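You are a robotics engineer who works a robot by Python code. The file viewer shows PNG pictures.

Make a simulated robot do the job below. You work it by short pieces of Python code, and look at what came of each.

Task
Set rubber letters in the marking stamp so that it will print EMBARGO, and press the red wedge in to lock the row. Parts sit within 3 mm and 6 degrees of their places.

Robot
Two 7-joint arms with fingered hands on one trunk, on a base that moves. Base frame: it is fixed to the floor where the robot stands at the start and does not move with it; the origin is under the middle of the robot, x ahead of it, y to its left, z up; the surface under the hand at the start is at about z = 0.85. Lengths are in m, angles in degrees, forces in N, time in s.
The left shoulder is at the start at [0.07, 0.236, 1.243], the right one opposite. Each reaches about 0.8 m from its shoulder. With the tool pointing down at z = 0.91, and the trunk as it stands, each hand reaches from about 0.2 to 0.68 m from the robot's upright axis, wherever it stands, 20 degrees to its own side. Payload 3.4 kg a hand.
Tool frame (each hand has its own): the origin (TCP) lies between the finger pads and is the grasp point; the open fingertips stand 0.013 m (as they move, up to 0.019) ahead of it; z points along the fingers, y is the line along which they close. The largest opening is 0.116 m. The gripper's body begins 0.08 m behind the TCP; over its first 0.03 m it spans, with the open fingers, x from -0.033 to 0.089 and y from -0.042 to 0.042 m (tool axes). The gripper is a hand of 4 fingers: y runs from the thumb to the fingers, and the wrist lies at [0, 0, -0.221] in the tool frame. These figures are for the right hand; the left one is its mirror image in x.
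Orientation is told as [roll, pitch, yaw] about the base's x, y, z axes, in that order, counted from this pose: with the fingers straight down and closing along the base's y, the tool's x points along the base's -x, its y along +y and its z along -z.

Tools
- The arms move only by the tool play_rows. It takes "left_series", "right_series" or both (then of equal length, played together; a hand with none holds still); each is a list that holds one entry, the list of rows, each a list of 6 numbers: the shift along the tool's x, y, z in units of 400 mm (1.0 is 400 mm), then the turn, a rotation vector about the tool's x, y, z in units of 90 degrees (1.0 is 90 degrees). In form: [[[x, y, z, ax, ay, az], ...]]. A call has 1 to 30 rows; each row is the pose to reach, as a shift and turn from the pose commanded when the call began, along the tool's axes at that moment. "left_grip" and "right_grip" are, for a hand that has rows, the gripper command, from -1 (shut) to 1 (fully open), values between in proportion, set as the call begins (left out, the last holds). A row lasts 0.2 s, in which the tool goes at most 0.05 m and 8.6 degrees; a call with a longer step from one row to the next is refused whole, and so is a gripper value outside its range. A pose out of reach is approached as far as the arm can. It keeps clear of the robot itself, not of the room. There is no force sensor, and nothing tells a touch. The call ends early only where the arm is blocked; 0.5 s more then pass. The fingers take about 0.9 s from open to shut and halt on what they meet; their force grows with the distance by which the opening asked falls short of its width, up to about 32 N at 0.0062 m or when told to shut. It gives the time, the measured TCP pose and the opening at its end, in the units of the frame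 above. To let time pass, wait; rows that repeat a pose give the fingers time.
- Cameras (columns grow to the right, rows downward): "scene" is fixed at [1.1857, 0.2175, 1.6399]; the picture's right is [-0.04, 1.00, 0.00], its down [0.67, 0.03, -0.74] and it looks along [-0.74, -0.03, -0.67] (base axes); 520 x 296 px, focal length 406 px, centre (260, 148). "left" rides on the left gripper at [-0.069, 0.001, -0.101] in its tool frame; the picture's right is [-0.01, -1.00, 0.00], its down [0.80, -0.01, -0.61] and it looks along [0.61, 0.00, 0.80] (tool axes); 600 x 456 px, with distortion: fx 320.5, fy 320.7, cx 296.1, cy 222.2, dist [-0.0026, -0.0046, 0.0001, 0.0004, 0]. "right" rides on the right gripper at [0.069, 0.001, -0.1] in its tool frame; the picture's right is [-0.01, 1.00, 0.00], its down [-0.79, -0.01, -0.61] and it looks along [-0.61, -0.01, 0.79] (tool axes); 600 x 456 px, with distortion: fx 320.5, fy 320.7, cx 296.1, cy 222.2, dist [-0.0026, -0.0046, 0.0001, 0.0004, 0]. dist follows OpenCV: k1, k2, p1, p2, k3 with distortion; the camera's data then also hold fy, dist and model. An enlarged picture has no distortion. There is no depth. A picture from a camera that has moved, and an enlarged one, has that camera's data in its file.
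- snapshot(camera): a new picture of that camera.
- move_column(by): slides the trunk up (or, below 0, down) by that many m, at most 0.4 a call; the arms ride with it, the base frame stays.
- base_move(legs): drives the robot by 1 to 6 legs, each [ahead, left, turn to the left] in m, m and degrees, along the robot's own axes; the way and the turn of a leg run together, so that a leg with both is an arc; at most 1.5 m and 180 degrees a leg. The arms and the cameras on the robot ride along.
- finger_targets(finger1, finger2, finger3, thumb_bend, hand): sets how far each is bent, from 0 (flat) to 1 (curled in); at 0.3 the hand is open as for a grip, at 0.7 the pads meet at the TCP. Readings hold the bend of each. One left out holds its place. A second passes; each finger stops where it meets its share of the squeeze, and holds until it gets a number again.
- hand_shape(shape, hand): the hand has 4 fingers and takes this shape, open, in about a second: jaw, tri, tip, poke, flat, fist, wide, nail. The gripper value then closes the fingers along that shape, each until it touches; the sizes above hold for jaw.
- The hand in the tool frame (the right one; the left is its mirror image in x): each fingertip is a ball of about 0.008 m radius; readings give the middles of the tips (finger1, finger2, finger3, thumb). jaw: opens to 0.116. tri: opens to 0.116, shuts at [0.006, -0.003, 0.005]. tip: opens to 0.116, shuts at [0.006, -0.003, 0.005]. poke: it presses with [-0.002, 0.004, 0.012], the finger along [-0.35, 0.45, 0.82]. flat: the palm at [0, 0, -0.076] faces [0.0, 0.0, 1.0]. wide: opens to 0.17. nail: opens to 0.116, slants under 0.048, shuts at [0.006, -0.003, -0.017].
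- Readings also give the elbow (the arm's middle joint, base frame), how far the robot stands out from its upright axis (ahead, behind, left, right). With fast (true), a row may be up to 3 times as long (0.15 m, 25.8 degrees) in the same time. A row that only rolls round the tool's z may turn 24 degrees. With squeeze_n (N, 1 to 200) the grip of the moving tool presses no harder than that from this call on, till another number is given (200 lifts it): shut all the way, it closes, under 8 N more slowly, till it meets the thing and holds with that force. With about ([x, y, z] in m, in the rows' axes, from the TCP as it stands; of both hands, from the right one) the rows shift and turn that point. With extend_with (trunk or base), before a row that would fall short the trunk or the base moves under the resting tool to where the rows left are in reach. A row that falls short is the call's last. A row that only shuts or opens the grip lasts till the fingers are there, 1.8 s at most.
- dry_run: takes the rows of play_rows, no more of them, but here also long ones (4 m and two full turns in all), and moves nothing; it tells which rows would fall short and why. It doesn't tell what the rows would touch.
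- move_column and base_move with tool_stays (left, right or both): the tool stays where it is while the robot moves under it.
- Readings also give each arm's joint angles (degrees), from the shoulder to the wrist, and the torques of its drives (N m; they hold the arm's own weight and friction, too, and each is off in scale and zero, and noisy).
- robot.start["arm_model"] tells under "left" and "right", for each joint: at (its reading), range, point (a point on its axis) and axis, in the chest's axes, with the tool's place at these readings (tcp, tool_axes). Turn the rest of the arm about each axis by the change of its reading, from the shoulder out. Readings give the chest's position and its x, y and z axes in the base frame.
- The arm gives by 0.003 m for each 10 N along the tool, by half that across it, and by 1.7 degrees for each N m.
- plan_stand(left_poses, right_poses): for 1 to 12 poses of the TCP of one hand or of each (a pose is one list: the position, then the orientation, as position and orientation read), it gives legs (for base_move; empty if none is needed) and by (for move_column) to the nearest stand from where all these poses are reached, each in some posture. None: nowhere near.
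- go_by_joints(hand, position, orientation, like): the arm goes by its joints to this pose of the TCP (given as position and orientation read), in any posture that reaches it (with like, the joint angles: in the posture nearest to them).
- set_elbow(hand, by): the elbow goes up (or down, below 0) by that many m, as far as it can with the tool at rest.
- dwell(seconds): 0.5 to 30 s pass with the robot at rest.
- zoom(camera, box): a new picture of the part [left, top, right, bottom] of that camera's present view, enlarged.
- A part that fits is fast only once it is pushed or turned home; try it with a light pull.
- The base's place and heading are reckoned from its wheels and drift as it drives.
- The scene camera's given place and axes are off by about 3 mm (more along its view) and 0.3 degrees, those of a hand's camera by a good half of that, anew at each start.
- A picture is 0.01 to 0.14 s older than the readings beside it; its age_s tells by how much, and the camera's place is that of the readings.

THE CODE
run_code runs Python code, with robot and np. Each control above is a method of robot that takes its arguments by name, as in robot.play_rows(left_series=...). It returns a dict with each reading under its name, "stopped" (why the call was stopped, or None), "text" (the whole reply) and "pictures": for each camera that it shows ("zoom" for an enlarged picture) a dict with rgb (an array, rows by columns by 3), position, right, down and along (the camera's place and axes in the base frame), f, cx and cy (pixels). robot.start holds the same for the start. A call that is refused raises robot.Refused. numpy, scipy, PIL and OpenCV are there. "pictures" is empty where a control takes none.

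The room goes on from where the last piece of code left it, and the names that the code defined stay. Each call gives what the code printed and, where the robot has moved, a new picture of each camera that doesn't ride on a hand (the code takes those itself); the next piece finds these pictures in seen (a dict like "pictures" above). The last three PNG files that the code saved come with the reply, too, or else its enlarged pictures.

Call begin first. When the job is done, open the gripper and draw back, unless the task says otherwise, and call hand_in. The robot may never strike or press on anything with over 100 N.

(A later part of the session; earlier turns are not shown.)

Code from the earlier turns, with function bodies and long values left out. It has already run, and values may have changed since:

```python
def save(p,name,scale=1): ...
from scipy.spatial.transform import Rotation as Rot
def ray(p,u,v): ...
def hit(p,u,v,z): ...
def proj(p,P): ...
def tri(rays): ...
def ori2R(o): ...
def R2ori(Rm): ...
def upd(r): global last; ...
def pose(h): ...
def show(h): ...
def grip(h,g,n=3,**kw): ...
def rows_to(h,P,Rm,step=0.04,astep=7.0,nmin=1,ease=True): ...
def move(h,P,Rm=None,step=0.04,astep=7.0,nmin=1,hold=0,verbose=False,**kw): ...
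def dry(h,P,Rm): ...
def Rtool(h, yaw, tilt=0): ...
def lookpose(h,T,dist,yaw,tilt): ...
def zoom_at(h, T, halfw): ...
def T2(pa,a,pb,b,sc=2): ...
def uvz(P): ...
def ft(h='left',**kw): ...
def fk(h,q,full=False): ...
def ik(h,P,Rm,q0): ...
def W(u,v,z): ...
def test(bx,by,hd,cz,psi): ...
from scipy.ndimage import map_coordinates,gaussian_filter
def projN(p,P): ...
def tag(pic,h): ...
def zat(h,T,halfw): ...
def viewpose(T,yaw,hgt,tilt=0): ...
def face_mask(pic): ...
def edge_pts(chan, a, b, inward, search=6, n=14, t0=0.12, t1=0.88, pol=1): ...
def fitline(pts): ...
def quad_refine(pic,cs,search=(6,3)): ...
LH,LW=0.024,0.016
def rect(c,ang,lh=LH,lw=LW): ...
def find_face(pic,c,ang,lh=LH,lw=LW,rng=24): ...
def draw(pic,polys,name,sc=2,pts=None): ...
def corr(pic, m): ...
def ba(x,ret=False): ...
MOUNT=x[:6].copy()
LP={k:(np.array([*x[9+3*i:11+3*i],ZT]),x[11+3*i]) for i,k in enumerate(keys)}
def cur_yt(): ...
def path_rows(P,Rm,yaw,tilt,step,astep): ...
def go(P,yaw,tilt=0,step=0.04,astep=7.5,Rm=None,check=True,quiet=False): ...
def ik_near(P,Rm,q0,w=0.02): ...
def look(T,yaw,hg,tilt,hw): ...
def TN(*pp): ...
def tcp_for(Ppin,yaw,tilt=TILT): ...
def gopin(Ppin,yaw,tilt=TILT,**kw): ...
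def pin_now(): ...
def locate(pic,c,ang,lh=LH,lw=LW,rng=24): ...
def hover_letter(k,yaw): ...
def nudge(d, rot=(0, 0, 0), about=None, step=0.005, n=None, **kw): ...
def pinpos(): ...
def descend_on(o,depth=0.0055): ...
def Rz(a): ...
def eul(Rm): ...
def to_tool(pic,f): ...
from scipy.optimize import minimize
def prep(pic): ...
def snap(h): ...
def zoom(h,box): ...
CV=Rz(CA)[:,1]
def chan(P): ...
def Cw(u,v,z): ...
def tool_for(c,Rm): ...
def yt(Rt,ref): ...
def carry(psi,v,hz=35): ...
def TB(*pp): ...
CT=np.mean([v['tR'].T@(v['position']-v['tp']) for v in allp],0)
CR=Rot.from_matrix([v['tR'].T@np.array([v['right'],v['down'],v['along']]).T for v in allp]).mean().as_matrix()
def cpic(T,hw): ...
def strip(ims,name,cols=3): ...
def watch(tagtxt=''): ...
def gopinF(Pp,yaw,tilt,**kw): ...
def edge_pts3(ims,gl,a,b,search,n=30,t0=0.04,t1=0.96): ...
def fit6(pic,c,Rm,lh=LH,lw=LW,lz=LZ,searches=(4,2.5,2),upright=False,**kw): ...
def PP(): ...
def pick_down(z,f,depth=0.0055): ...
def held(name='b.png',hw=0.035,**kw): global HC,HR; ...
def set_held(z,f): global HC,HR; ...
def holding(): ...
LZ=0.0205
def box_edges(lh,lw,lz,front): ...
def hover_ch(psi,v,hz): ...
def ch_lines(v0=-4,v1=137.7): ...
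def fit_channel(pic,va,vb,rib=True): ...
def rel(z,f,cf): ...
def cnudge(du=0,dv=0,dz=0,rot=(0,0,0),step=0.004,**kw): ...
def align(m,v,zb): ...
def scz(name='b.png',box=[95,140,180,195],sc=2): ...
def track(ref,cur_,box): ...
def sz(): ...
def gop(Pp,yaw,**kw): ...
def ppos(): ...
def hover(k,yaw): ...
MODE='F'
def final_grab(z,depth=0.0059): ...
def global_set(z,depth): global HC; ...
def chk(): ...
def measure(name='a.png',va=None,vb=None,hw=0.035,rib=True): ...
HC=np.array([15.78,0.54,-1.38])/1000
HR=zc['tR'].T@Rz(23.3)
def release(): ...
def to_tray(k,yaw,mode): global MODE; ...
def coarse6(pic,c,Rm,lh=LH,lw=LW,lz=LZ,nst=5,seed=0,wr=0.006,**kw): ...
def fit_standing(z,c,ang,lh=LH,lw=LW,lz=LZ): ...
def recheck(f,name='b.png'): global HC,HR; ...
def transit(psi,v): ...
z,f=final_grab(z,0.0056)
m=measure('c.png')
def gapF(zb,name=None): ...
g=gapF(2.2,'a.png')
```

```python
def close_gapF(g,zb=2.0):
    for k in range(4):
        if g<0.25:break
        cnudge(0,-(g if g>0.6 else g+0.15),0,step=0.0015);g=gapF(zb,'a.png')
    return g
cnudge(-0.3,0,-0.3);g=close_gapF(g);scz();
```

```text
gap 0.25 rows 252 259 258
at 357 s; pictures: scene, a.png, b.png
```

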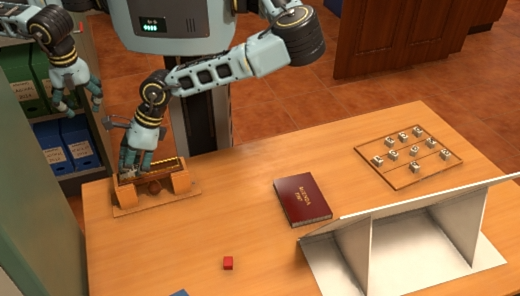

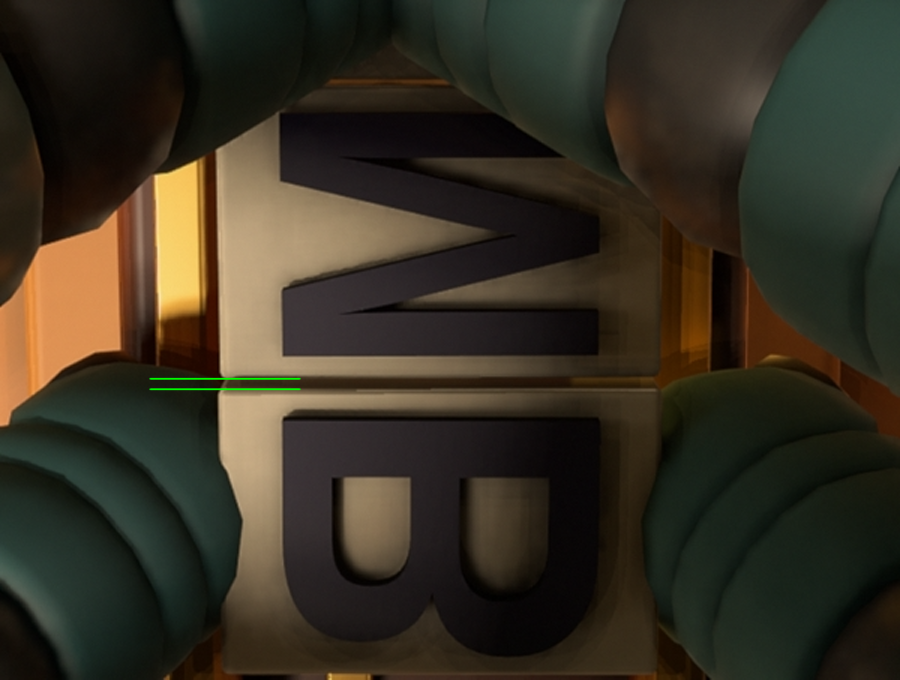

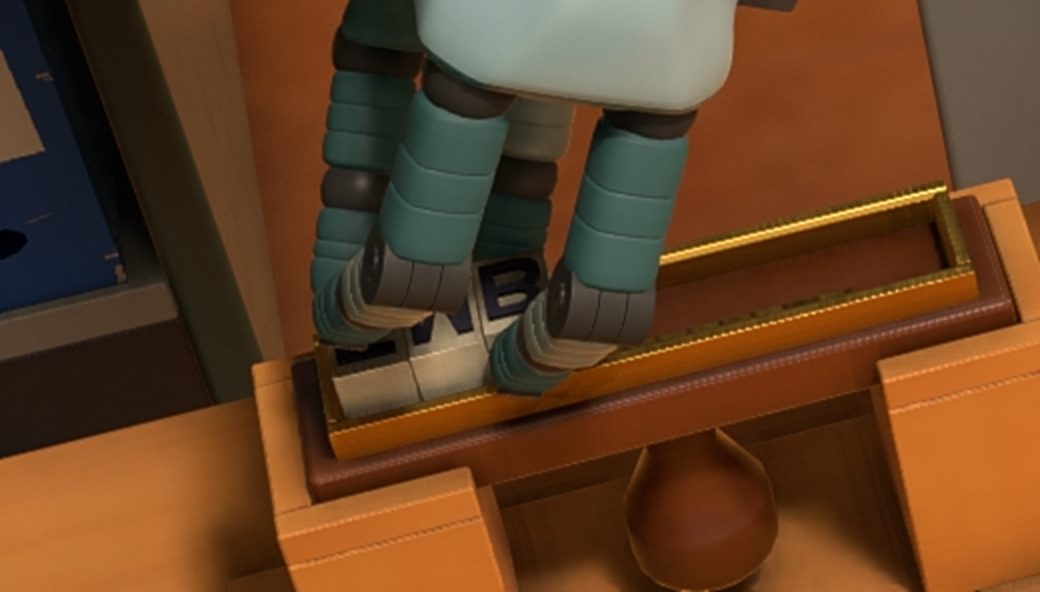

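```python
cnudge(0,-0.3,-0.3);release()
z=cpic(Cw(0,28,18),0.045);save(z,'c.png',1.5)
for k in 'ARGO': LP[k]=(LP[k][0]+[-0.0035,0.0025,0],LP[k][1])
def to_tray(k,yaw,mode):
    global MODE
    y0,t0=cur_yt();p=pose('left')[0]
    if p[1]<0.1:
        go([p[0],p[1],max(p[2],1.02)],y0,t0);go([0.51,0.15,1.0],y0,t0)
    psi=-67 if mode=='F' else -247
    go([0.45,0.33,1.0],(y0+psi)/2,0 if mode!=MODE else t0)
    MODE=mode
    gop([0.40,0.46,0.96],psi if yaw>psi else (psi+yaw)/2)
    return hover(k,yaw)
z,f=to_tray('A',-232.8,'F')
pick_down(z,f);z,f=recheck(f)
```

```text
left [0.3669, 0.5134, 0.9103] [-0.2, -28.1, 127.4] w 0.0327 j [85.9, 102.0, -113.5, 111.8, 61.8, -86.4, -126.0] stop None
upright [0.3759 0.5043 0.8761] [   0.02   -0.   -142.87] score -0.80 mad 0.35 [29, 30, 30, 30, 30, 30, 28]
shift [-1.7241  2.026   0.6625] -0.03706428457397237
corr [ -0.3  -0.3 -26.2] yaw -0.3
upright [0.3781 0.504  0.8762] [   0.      0.   -142.53] score -0.72 mad 0.23 [30, 27, 30, 30, 30, 27, 25]
offset in base [-1.1  0.2  6.1]
at 376 s; pictures: scene, c.png, a.png, b.png
```

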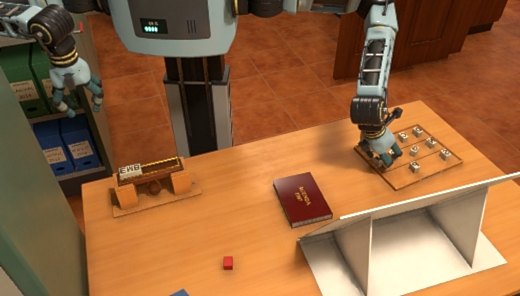

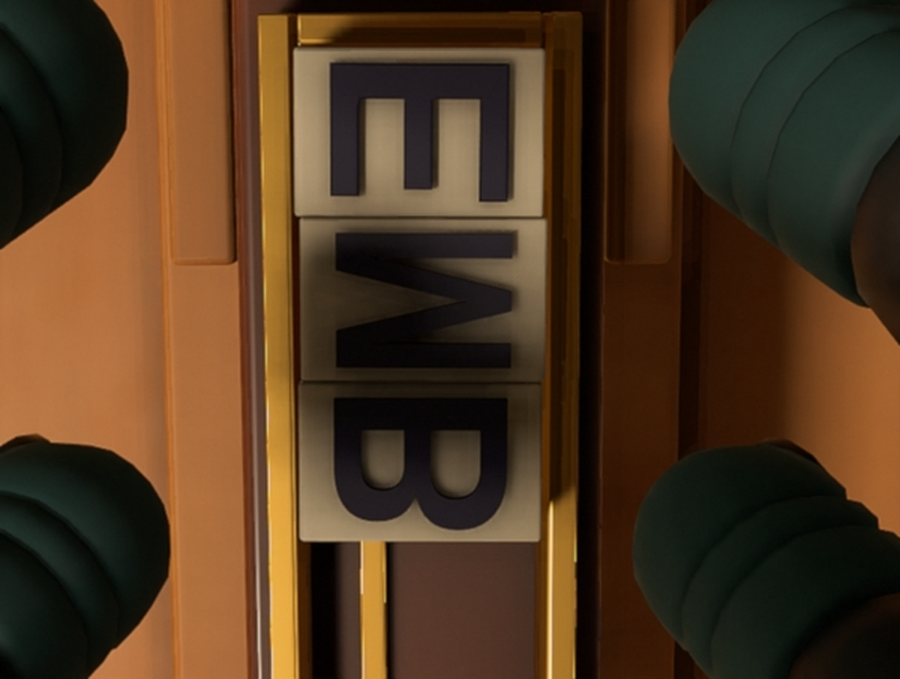

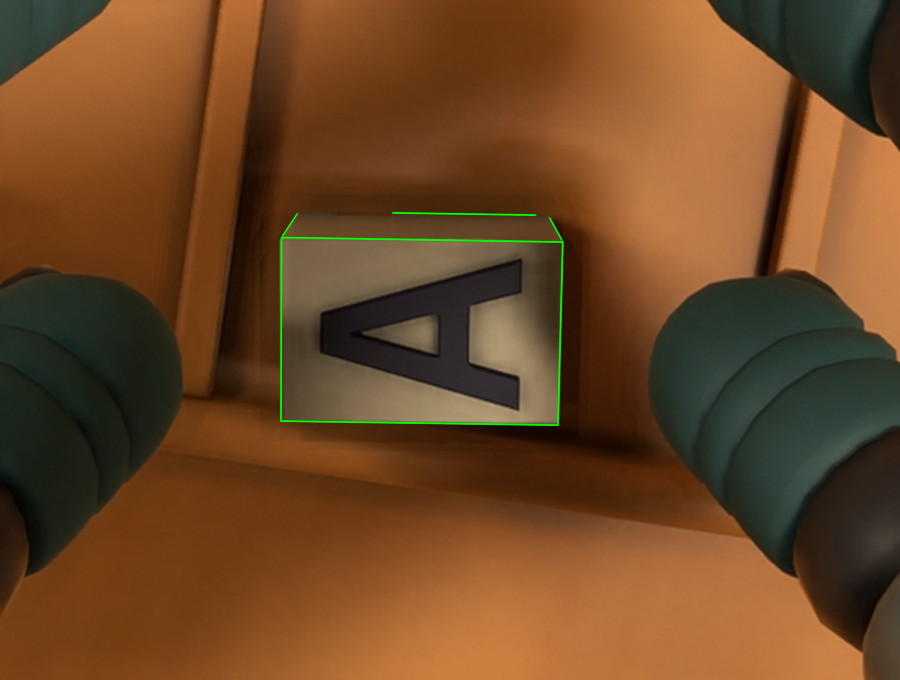

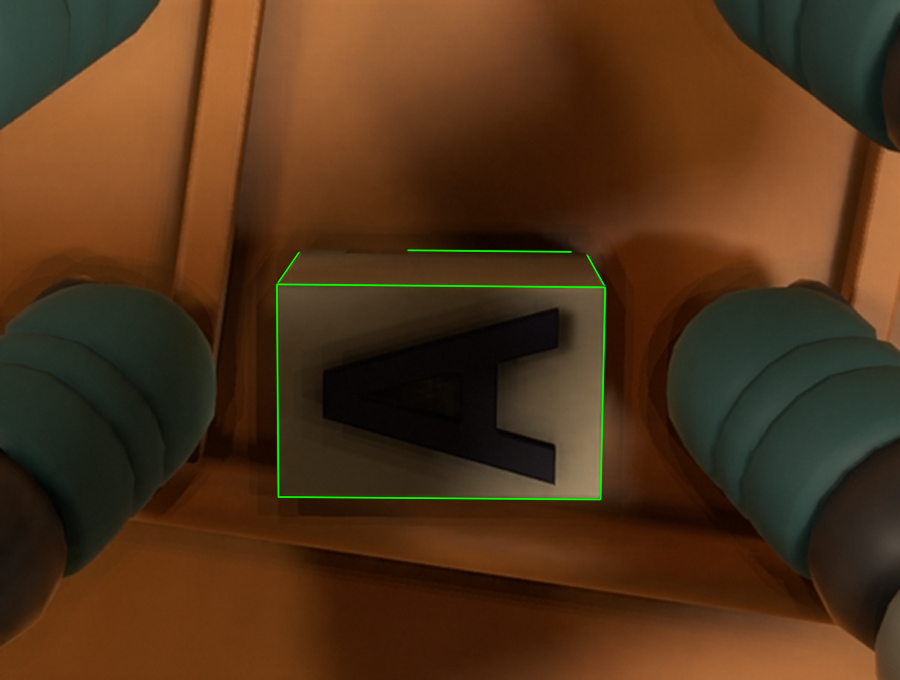

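```python
z,f=final_grab(z,0.0056)
transit(-67,59.5)
m=measure('b.png');align(m,59,12);m=measure('c.png')
```

```text
held [16.62  1.26 -0.63] base [0.3763 0.5023 0.9098] [  -0.28    0.35 -142.67] score -0.76 mad 0.14 [16, 26, 18, 30, 30, 30, 30] tips [0.0188, 0.0173, 0.0046] [0.0181, -0.0157, 0.0042]
left [0.5199, -0.1009, 0.9919] [0.2, -27.9, -67.0] w 0.0044 j [87.9, 29.3, -99.2, 117.8, 71.0, -56.3, 116.7] stop None
held [16.51  1.34 -0.73] base [ 0.5153 -0.087   0.9847] [ 0.13 -0.11 23.38] score -0.67 mad 0.13 [13, 29, 15, 30, 22, 27, 30] tips [0.0188, 0.0173, 0.0046] [0.0181, -0.0157, 0.0042]
rel: bottom u 0.90 v 58.85 z 24.93 | top u 0.86 | pitch(u) 0.13 roll(v) -0.11 yaw -0.14 | chan [-0.37 -0.37  0.53] score 0.96
held [16.62  1.35 -0.57] base [ 0.5138 -0.0883  0.9722] [ 0.04  0.13 23.63] score -0.68 mad 0.17 [13, 27, 16, 30, 30, 30, 30] tips [0.0188, 0.0173, 0.0046] [0.0181, -0.0157, 0.0042]
rel: bottom u -0.15 v 58.22 z 11.88 | top u -0.10 | pitch(u) 0.04 roll(v) 0.13 yaw 0.09 | chan [-1.25 -0.38  1.13] score 0.95
at 402 s; pictures: scene, a.png, b.png, c.png
```

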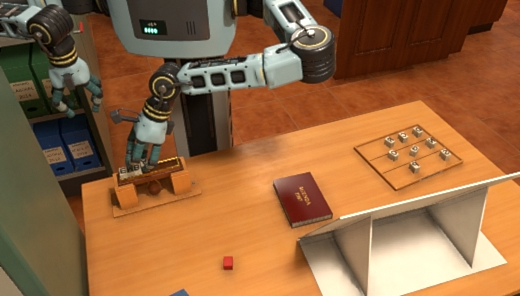

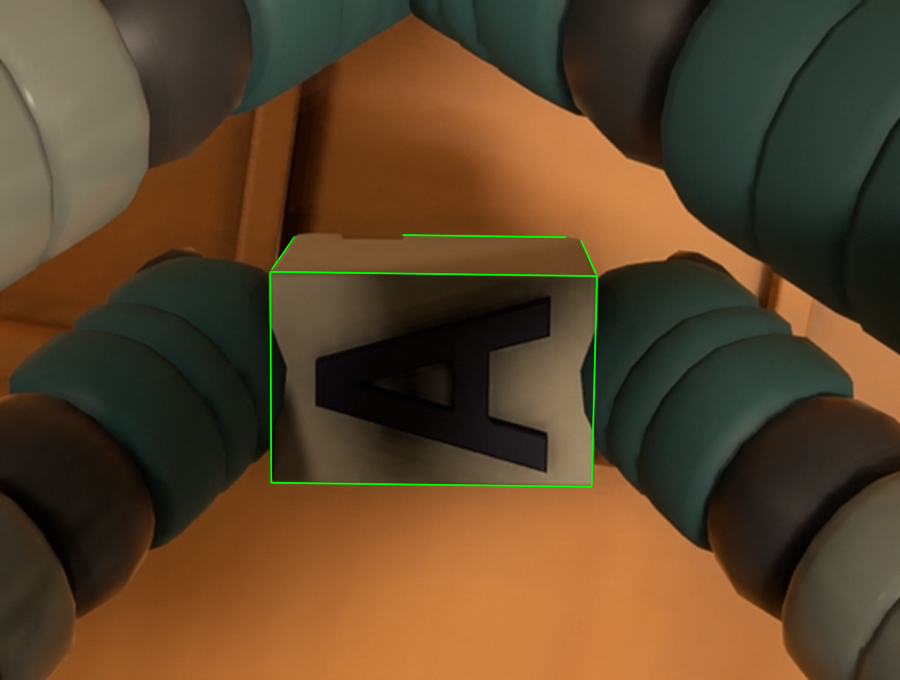

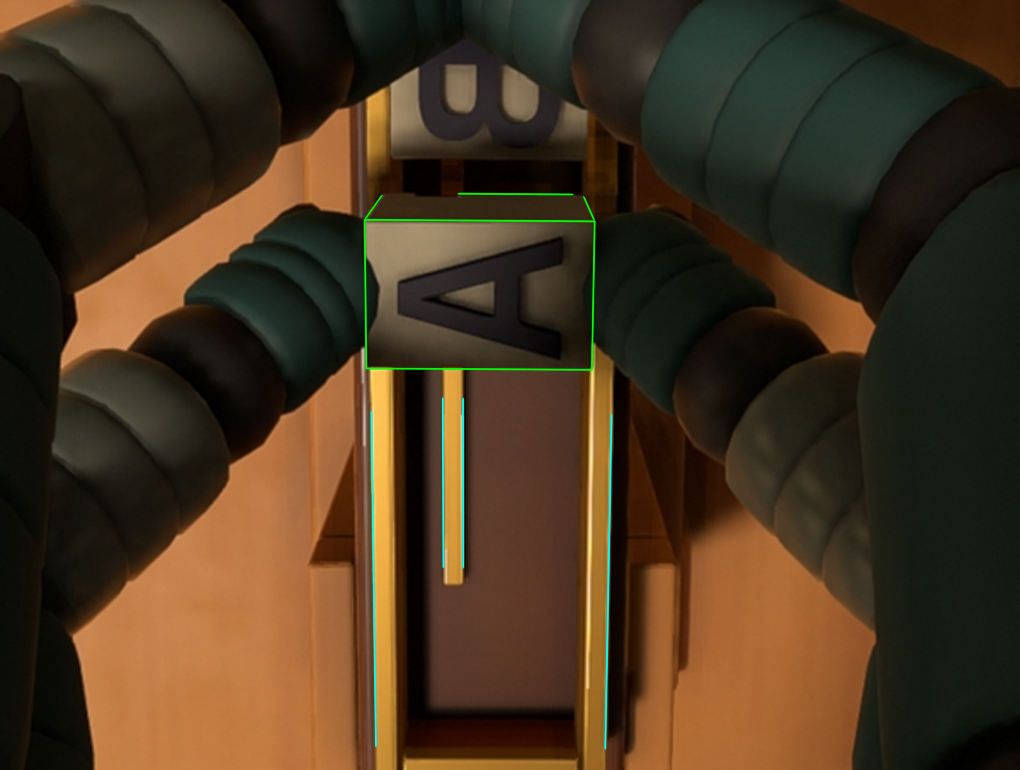

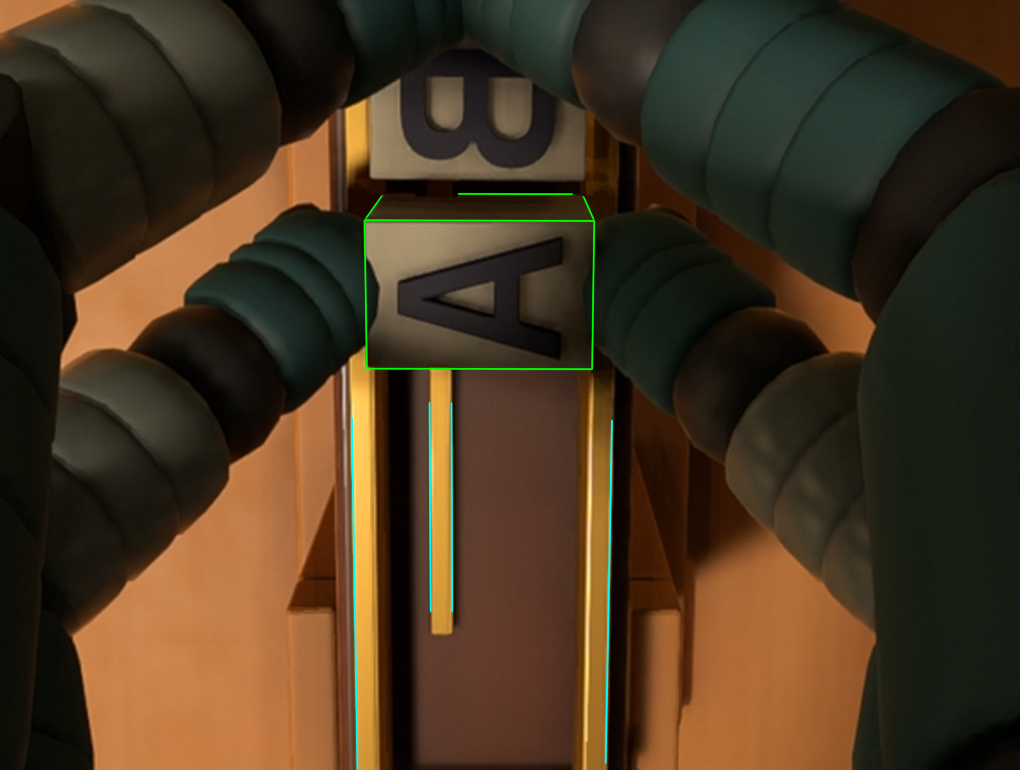

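```python
cnudge(0,0,2.0-m['b'][2],step=0.002)
g=gapF(2.0,'c.png');assert 0.5<g<5
g=close_gapF(g);scz();
```

```text
gap 3.29 rows 213 256 256
gap 0.35 rows 249 257 256
gap 0.35 rows 249 257 256
gap 0.26 rows 253 260 256
gap 0.09 rows 255 260 256
at 408 s; pictures: scene, c.png, a.png, b.png
```

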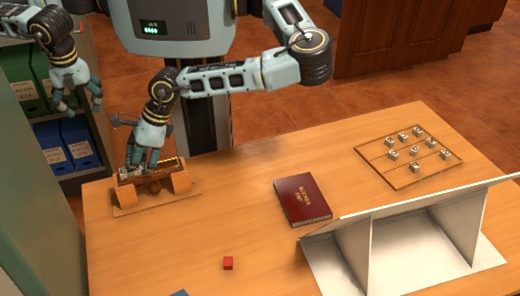

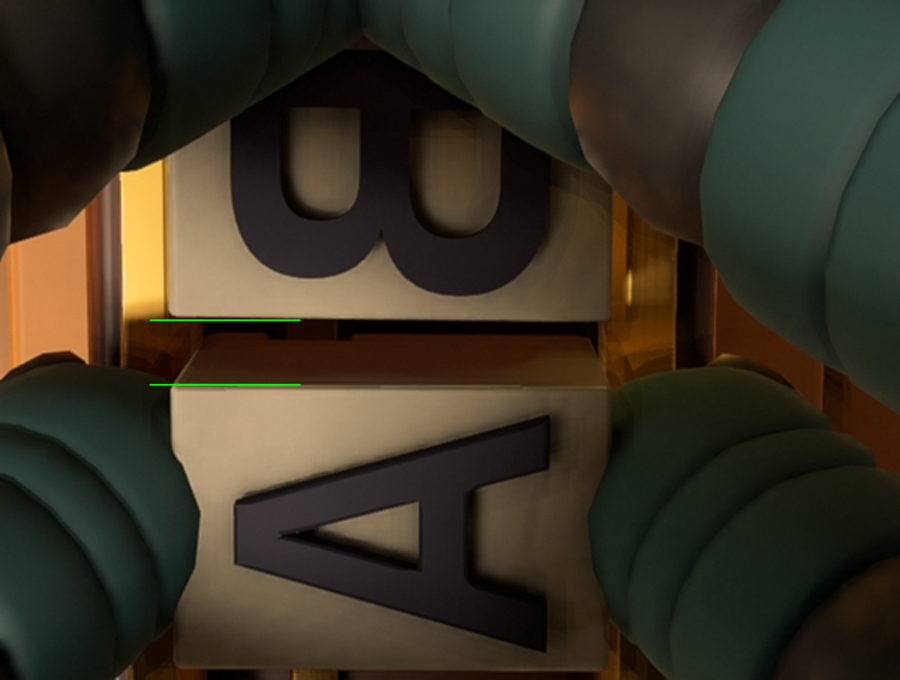

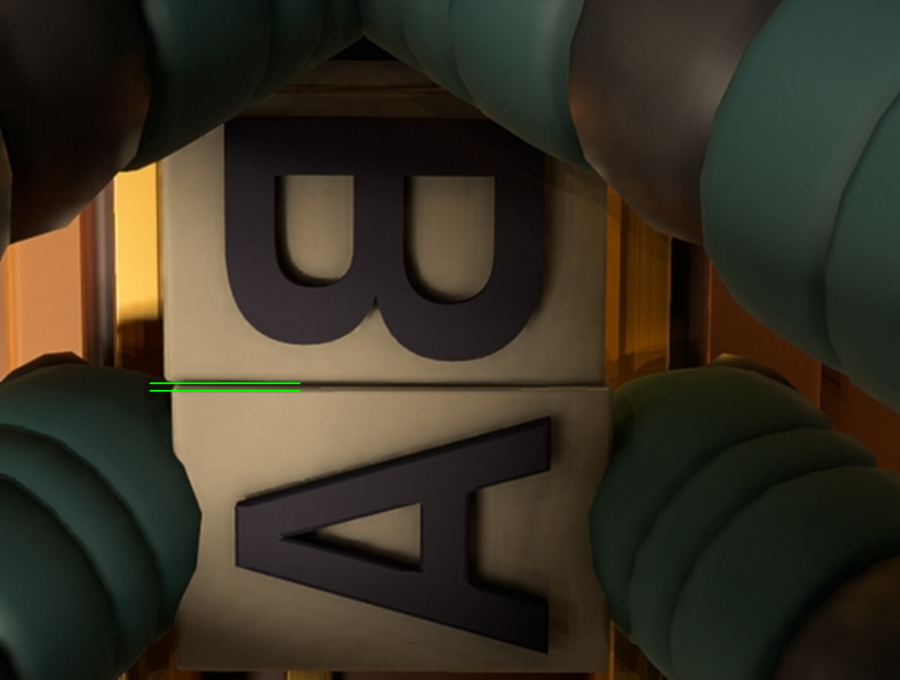

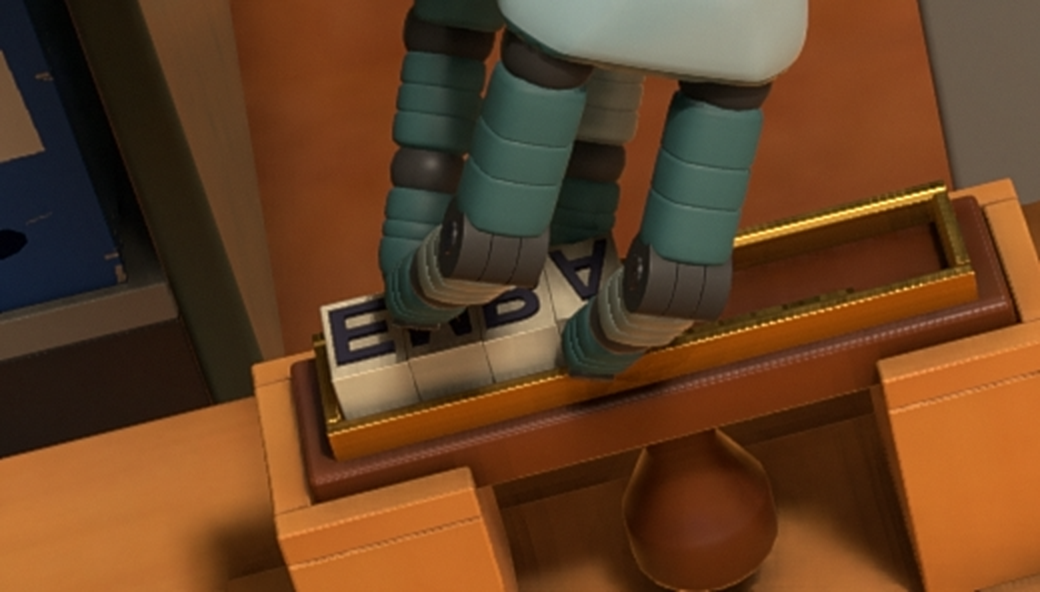

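```python
release()
z=cpic(Cw(0,40,18),0.055);save(z,'c.png',1.5)
z,f=to_tray('R',-229.5,'F')
pick_down(z,f);z,f=recheck(f)
```

```text
err [ 2.7 -1.7  3.6]
left [0.2849, 0.5625, 0.9113] [-0.4, -28.1, 130.6] w 0.034 j [71.4, 114.6, -106.8, 112.2, 61.5, -75.3, -131.7] stop None
upright [0.2953 0.5511 0.8758] [   0.01   -0.   -139.53] score -0.81 mad 0.29 [30, 30, 30, 30, 30, 30, 25]
shift [-0.2071  1.1401  0.377 ] -0.07128508309656922
corr [ -0.3  -1.6 -29. ] yaw -0.0
upright [0.2953 0.5518 0.8772] [   0.      0.   -139.08] score -0.72 mad 0.21 [30, 30, 30, 28, 30, 29, 27]
offset in base [-0.5 -0.2  5.9]
at 426 s; pictures: scene, c.png, a.png, b.png
```

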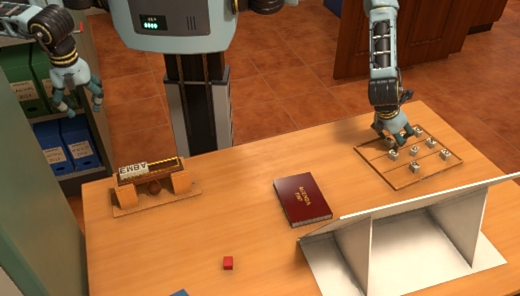

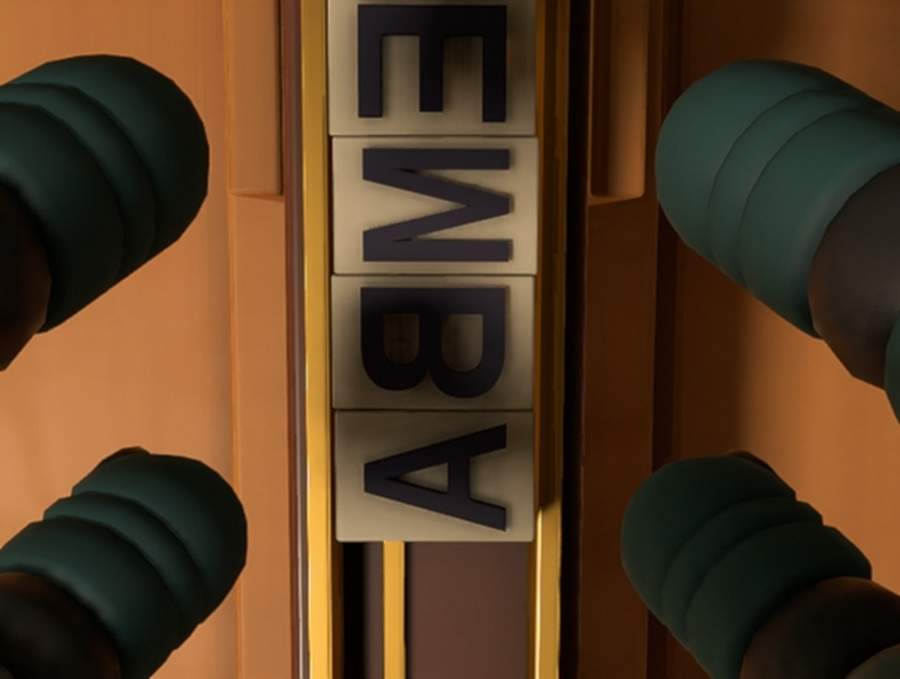

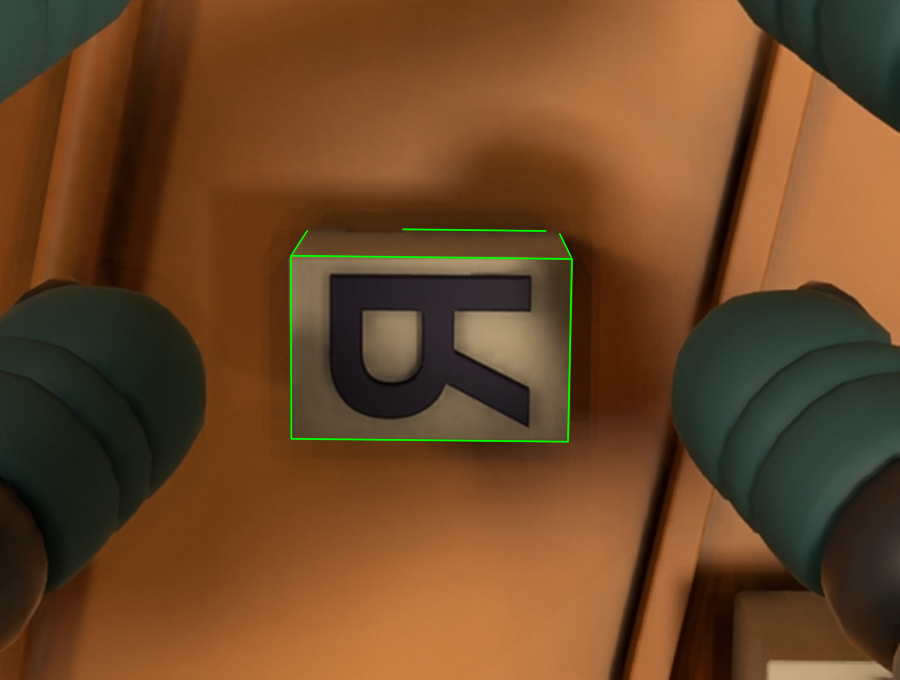

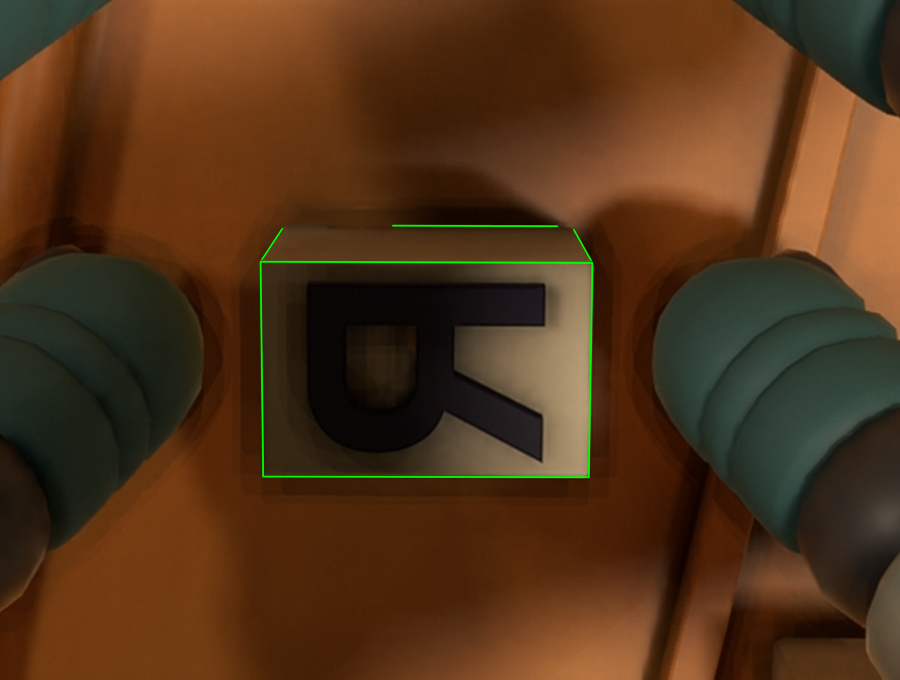

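```python
z,f=final_grab(z,0.0056)
transit(-67,75.5)
m=measure(None);align(m,75,12);m=measure('c.png')
```

```text
held [16.47  0.75 -0.32] base [0.2947 0.5511 0.9096] [  -0.21    0.44 -139.95] score -0.73 mad 0.16 [14, 30, 18, 30, 30, 30, 30] tips [0.0192, 0.0168, 0.0038] [0.0189, -0.0165, 0.0044]
left [0.5146, -0.0846, 0.9916] [0.3, -28.2, -66.4] w 0.0059 j [77.7, 33.5, -91.5, 120.7, 65.5, -62.1, 114.1] stop None
held [16.58  0.82 -0.17] base [ 0.5101 -0.0713  0.9847] [ 0.01  0.74 24.24] score -0.68 mad 0.38 [14, 30, 17, 30, 29, 30, 30] tips [0.0192, 0.0168, 0.0038] [0.0189, -0.0165, 0.0044]
rel: bottom u 1.81 v 75.33 z 24.59 | top u 2.08 | pitch(u) 0.01 roll(v) 0.74 yaw 0.67 | chan [-0.23 -0.41  0.86] score 0.95
held [16.46  0.83 -0.27] base [ 0.5094 -0.0737  0.9721] [ 0.11  0.48 22.92] score -0.71 mad 0.24 [17, 23, 16, 30, 30, 30, 30] tips [0.0192, 0.0168, 0.0038] [0.0189, -0.0165, 0.0044]
rel: bottom u -0.17 v 73.37 z 13.02 | top u -0.00 | pitch(u) 0.11 roll(v) 0.48 yaw -0.53 | chan [ 0.33 -0.3  -0.07] score 0.95
at 448 s; pictures: scene, a.png, c.png
```

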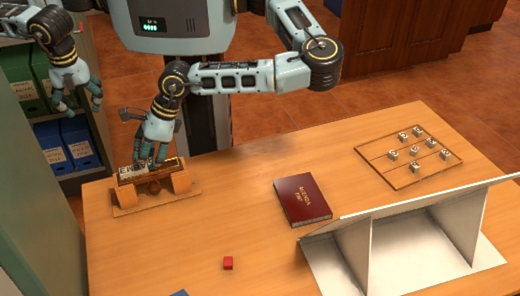

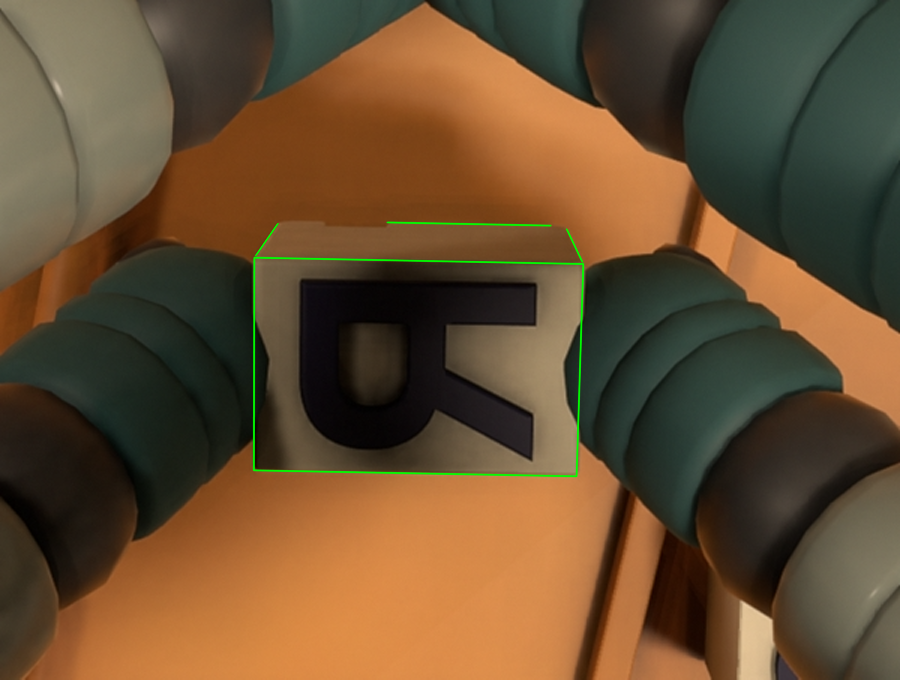

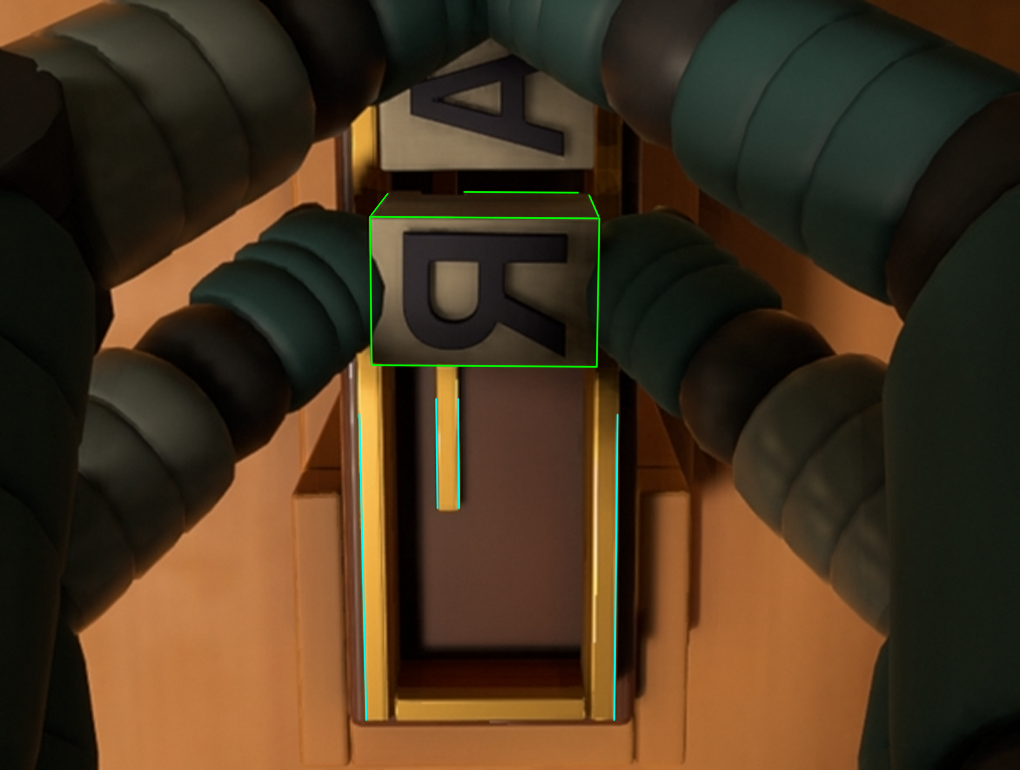

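```python
def close_gapF(g,zb=2.0):
    cnudge(0,-g,0,step=0.0015);g=gapF(zb,'a.png')
    for k in range(2):
        if g<0.2:break
        g0=g;cnudge(0,-(g if g>0.6 else g+0.1),0,step=0.0015);g=gapF(zb,'a.png')
        if g0<0.5:break
    return g
cnudge(0,0,0,[0,0,0.4]);cnudge(0,0,2.0-m['b'][2],step=0.002)
g=gapF(2.0,'c.png');assert 0.5<g<5
g=close_gapF(g);scz();
```

```text
gap 3.71 rows 205 253 253
gap 0.78 rows 240 253 253
gap 0.02 rows 249 253 253
at 457 s; pictures: scene, c.png, a.png, b.png
```

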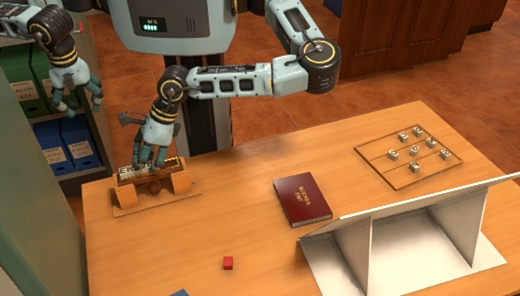

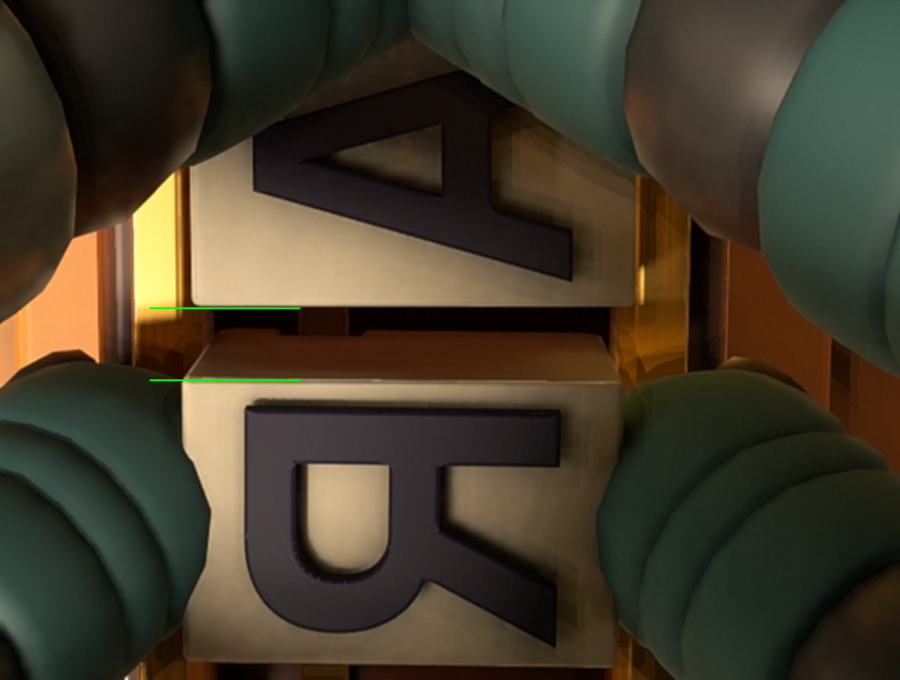

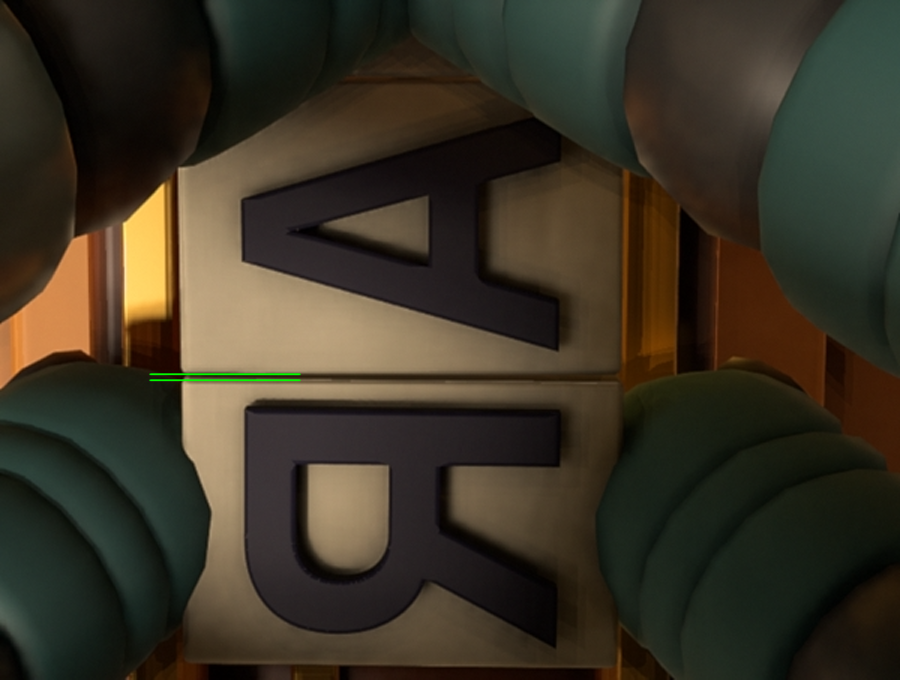

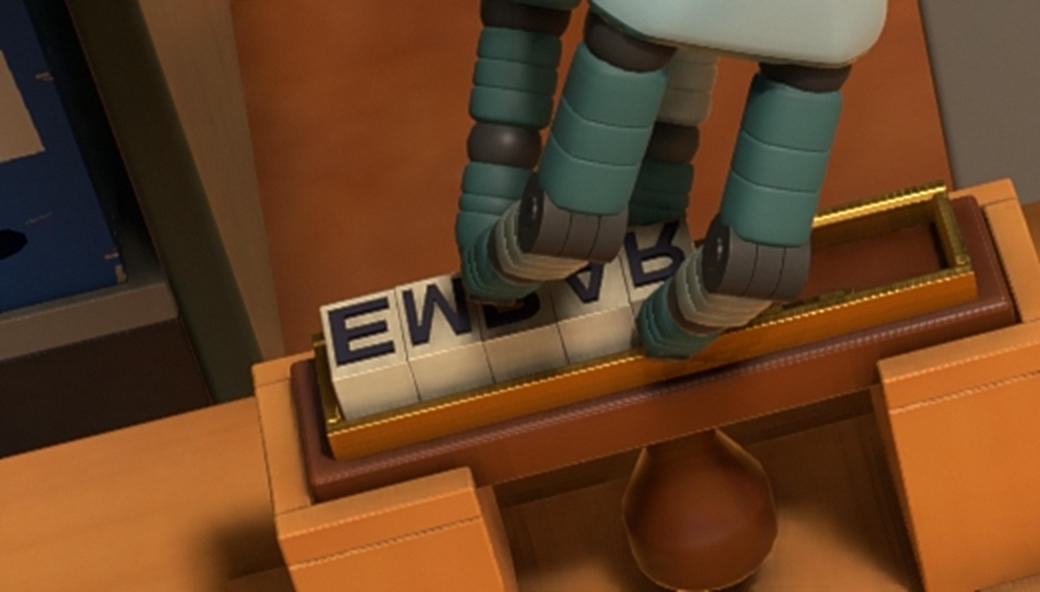

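```python
release()
scz('c.png')
z,f=to_tray('G',56.7,'F')
pick_down(z,f);z,f=recheck(f)
```

```text
err [ 2.9377 -2.6816 -0.9653]
left [0.3385, 0.623, 0.9098] [-0.2, -27.8, 56.9] w 0.0325 j [46.7, 121.0, -98.0, 106.6, 59.9, -22.9, 162.1] stop None
upright [0.3304 0.6133 0.8761] [  0.    -0.   146.76] score -0.89 mad 0.22 [30, 30, 30, 30, 30, 30, 19]
shift [0.2476 0.5077 0.6171] 0.09904029657926117
corr [ -2.4   1.4 -26.1] yaw -0.1
upright [0.3308 0.6144 0.876 ] [  0.     0.   146.66] score -0.92 mad 0.24 [30, 30, 30, 30, 29, 30, 30]
offset in base [-0.4 -0.2  5.6]
at 478 s; pictures: scene, c.png, a.png, b.png
```

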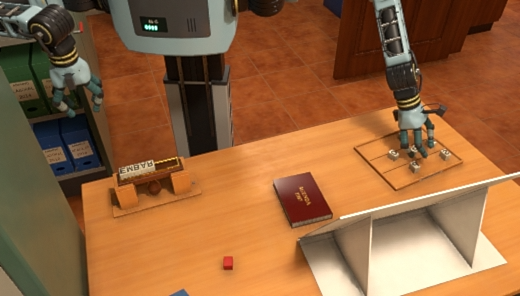

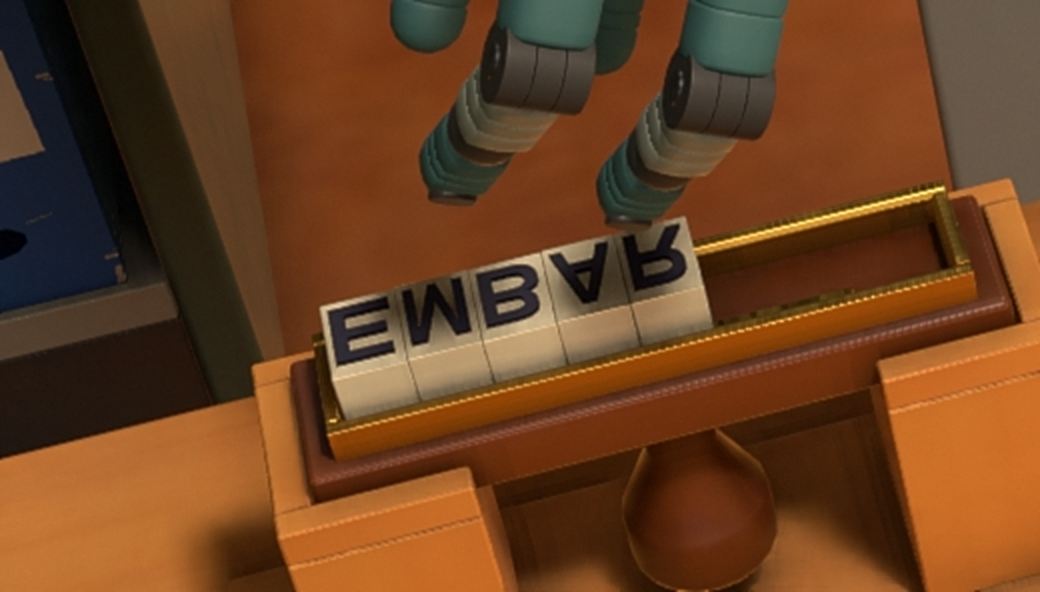

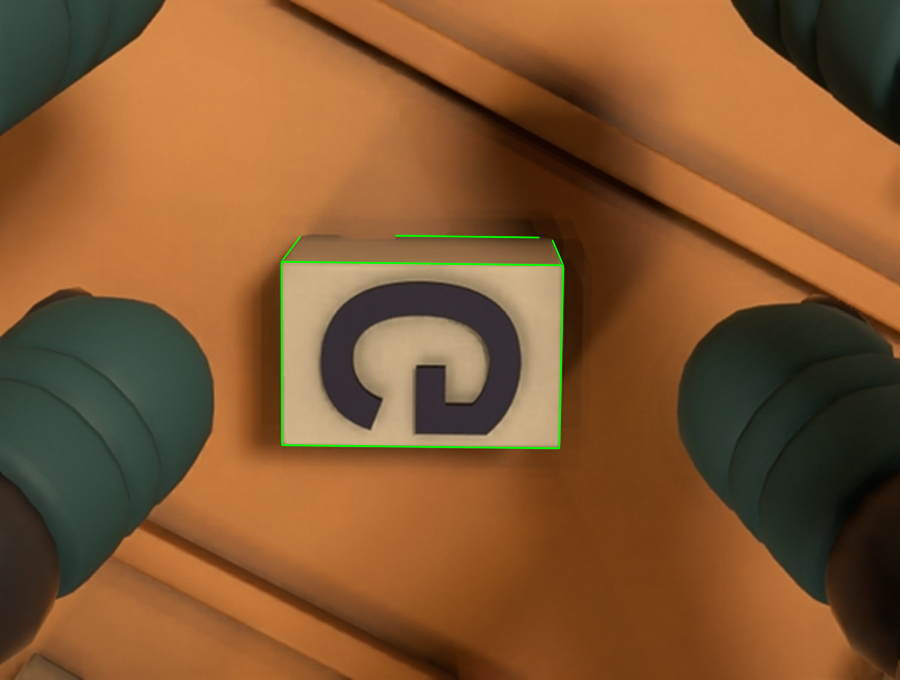

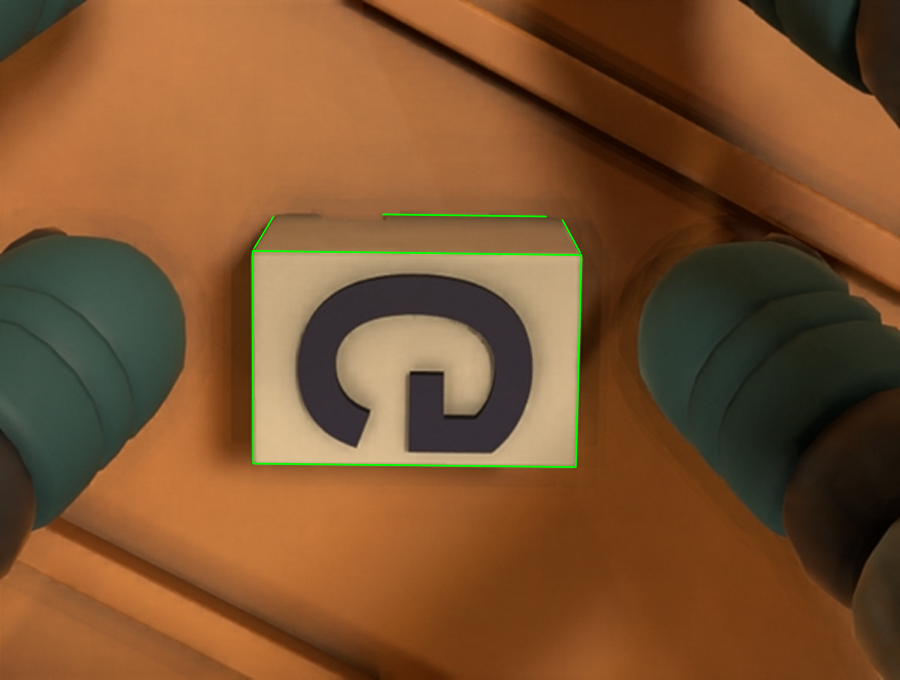

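```python
z,f=final_grab(z,0.0056)
transit(-67,91)
m=measure(None);align(m,90.5,12);m=measure('c.png')
```

```text
held [17.31  0.49 -0.43] base [0.3283 0.6139 0.9101] [ -0.49   0.26 147.06] score -0.77 mad 0.23 [22, 30, 16, 30, 30, 30, 30] tips [0.0192, 0.0172, 0.0038] [0.0187, -0.0164, 0.004]
left [0.508, -0.0706, 0.9937] [-0.1, -27.3, -67.1] w 0.0033 j [85.0, 36.2, -96.8, 123.5, 70.1, -58.7, 114.5] stop None
held [16.74  0.78 -1.05] base [ 0.5026 -0.0552  0.9863] [ 0.28  0.4  23.31] score -0.65 mad 0.14 [13, 29, 16, 30, 18, 22, 30] tips [0.0192, 0.0172, 0.0038] [0.0187, -0.0164, 0.004]
rel: bottom u 1.58 v 93.15 z 26.74 | top u 1.72 | pitch(u) 0.28 roll(v) 0.40 yaw -0.06 | chan [-0.39 -0.23  0.33] score 0.96
held [16.92  0.84 -0.78] base [ 0.5031 -0.0604  0.9716] [ 0.28  0.58 23.5 ] score -0.65 mad 0.22 [13, 26, 21, 30, 30, 30, 30] tips [0.0192, 0.0172, 0.0038] [0.0187, -0.0164, 0.004]
rel: bottom u 0.13 v 88.17 z 11.60 | top u 0.34 | pitch(u) 0.28 roll(v) 0.58 yaw -0.10 | chan [-0.64 -0.43  0.81] score 0.95
at 498 s; pictures: scene, a.png, c.png
```

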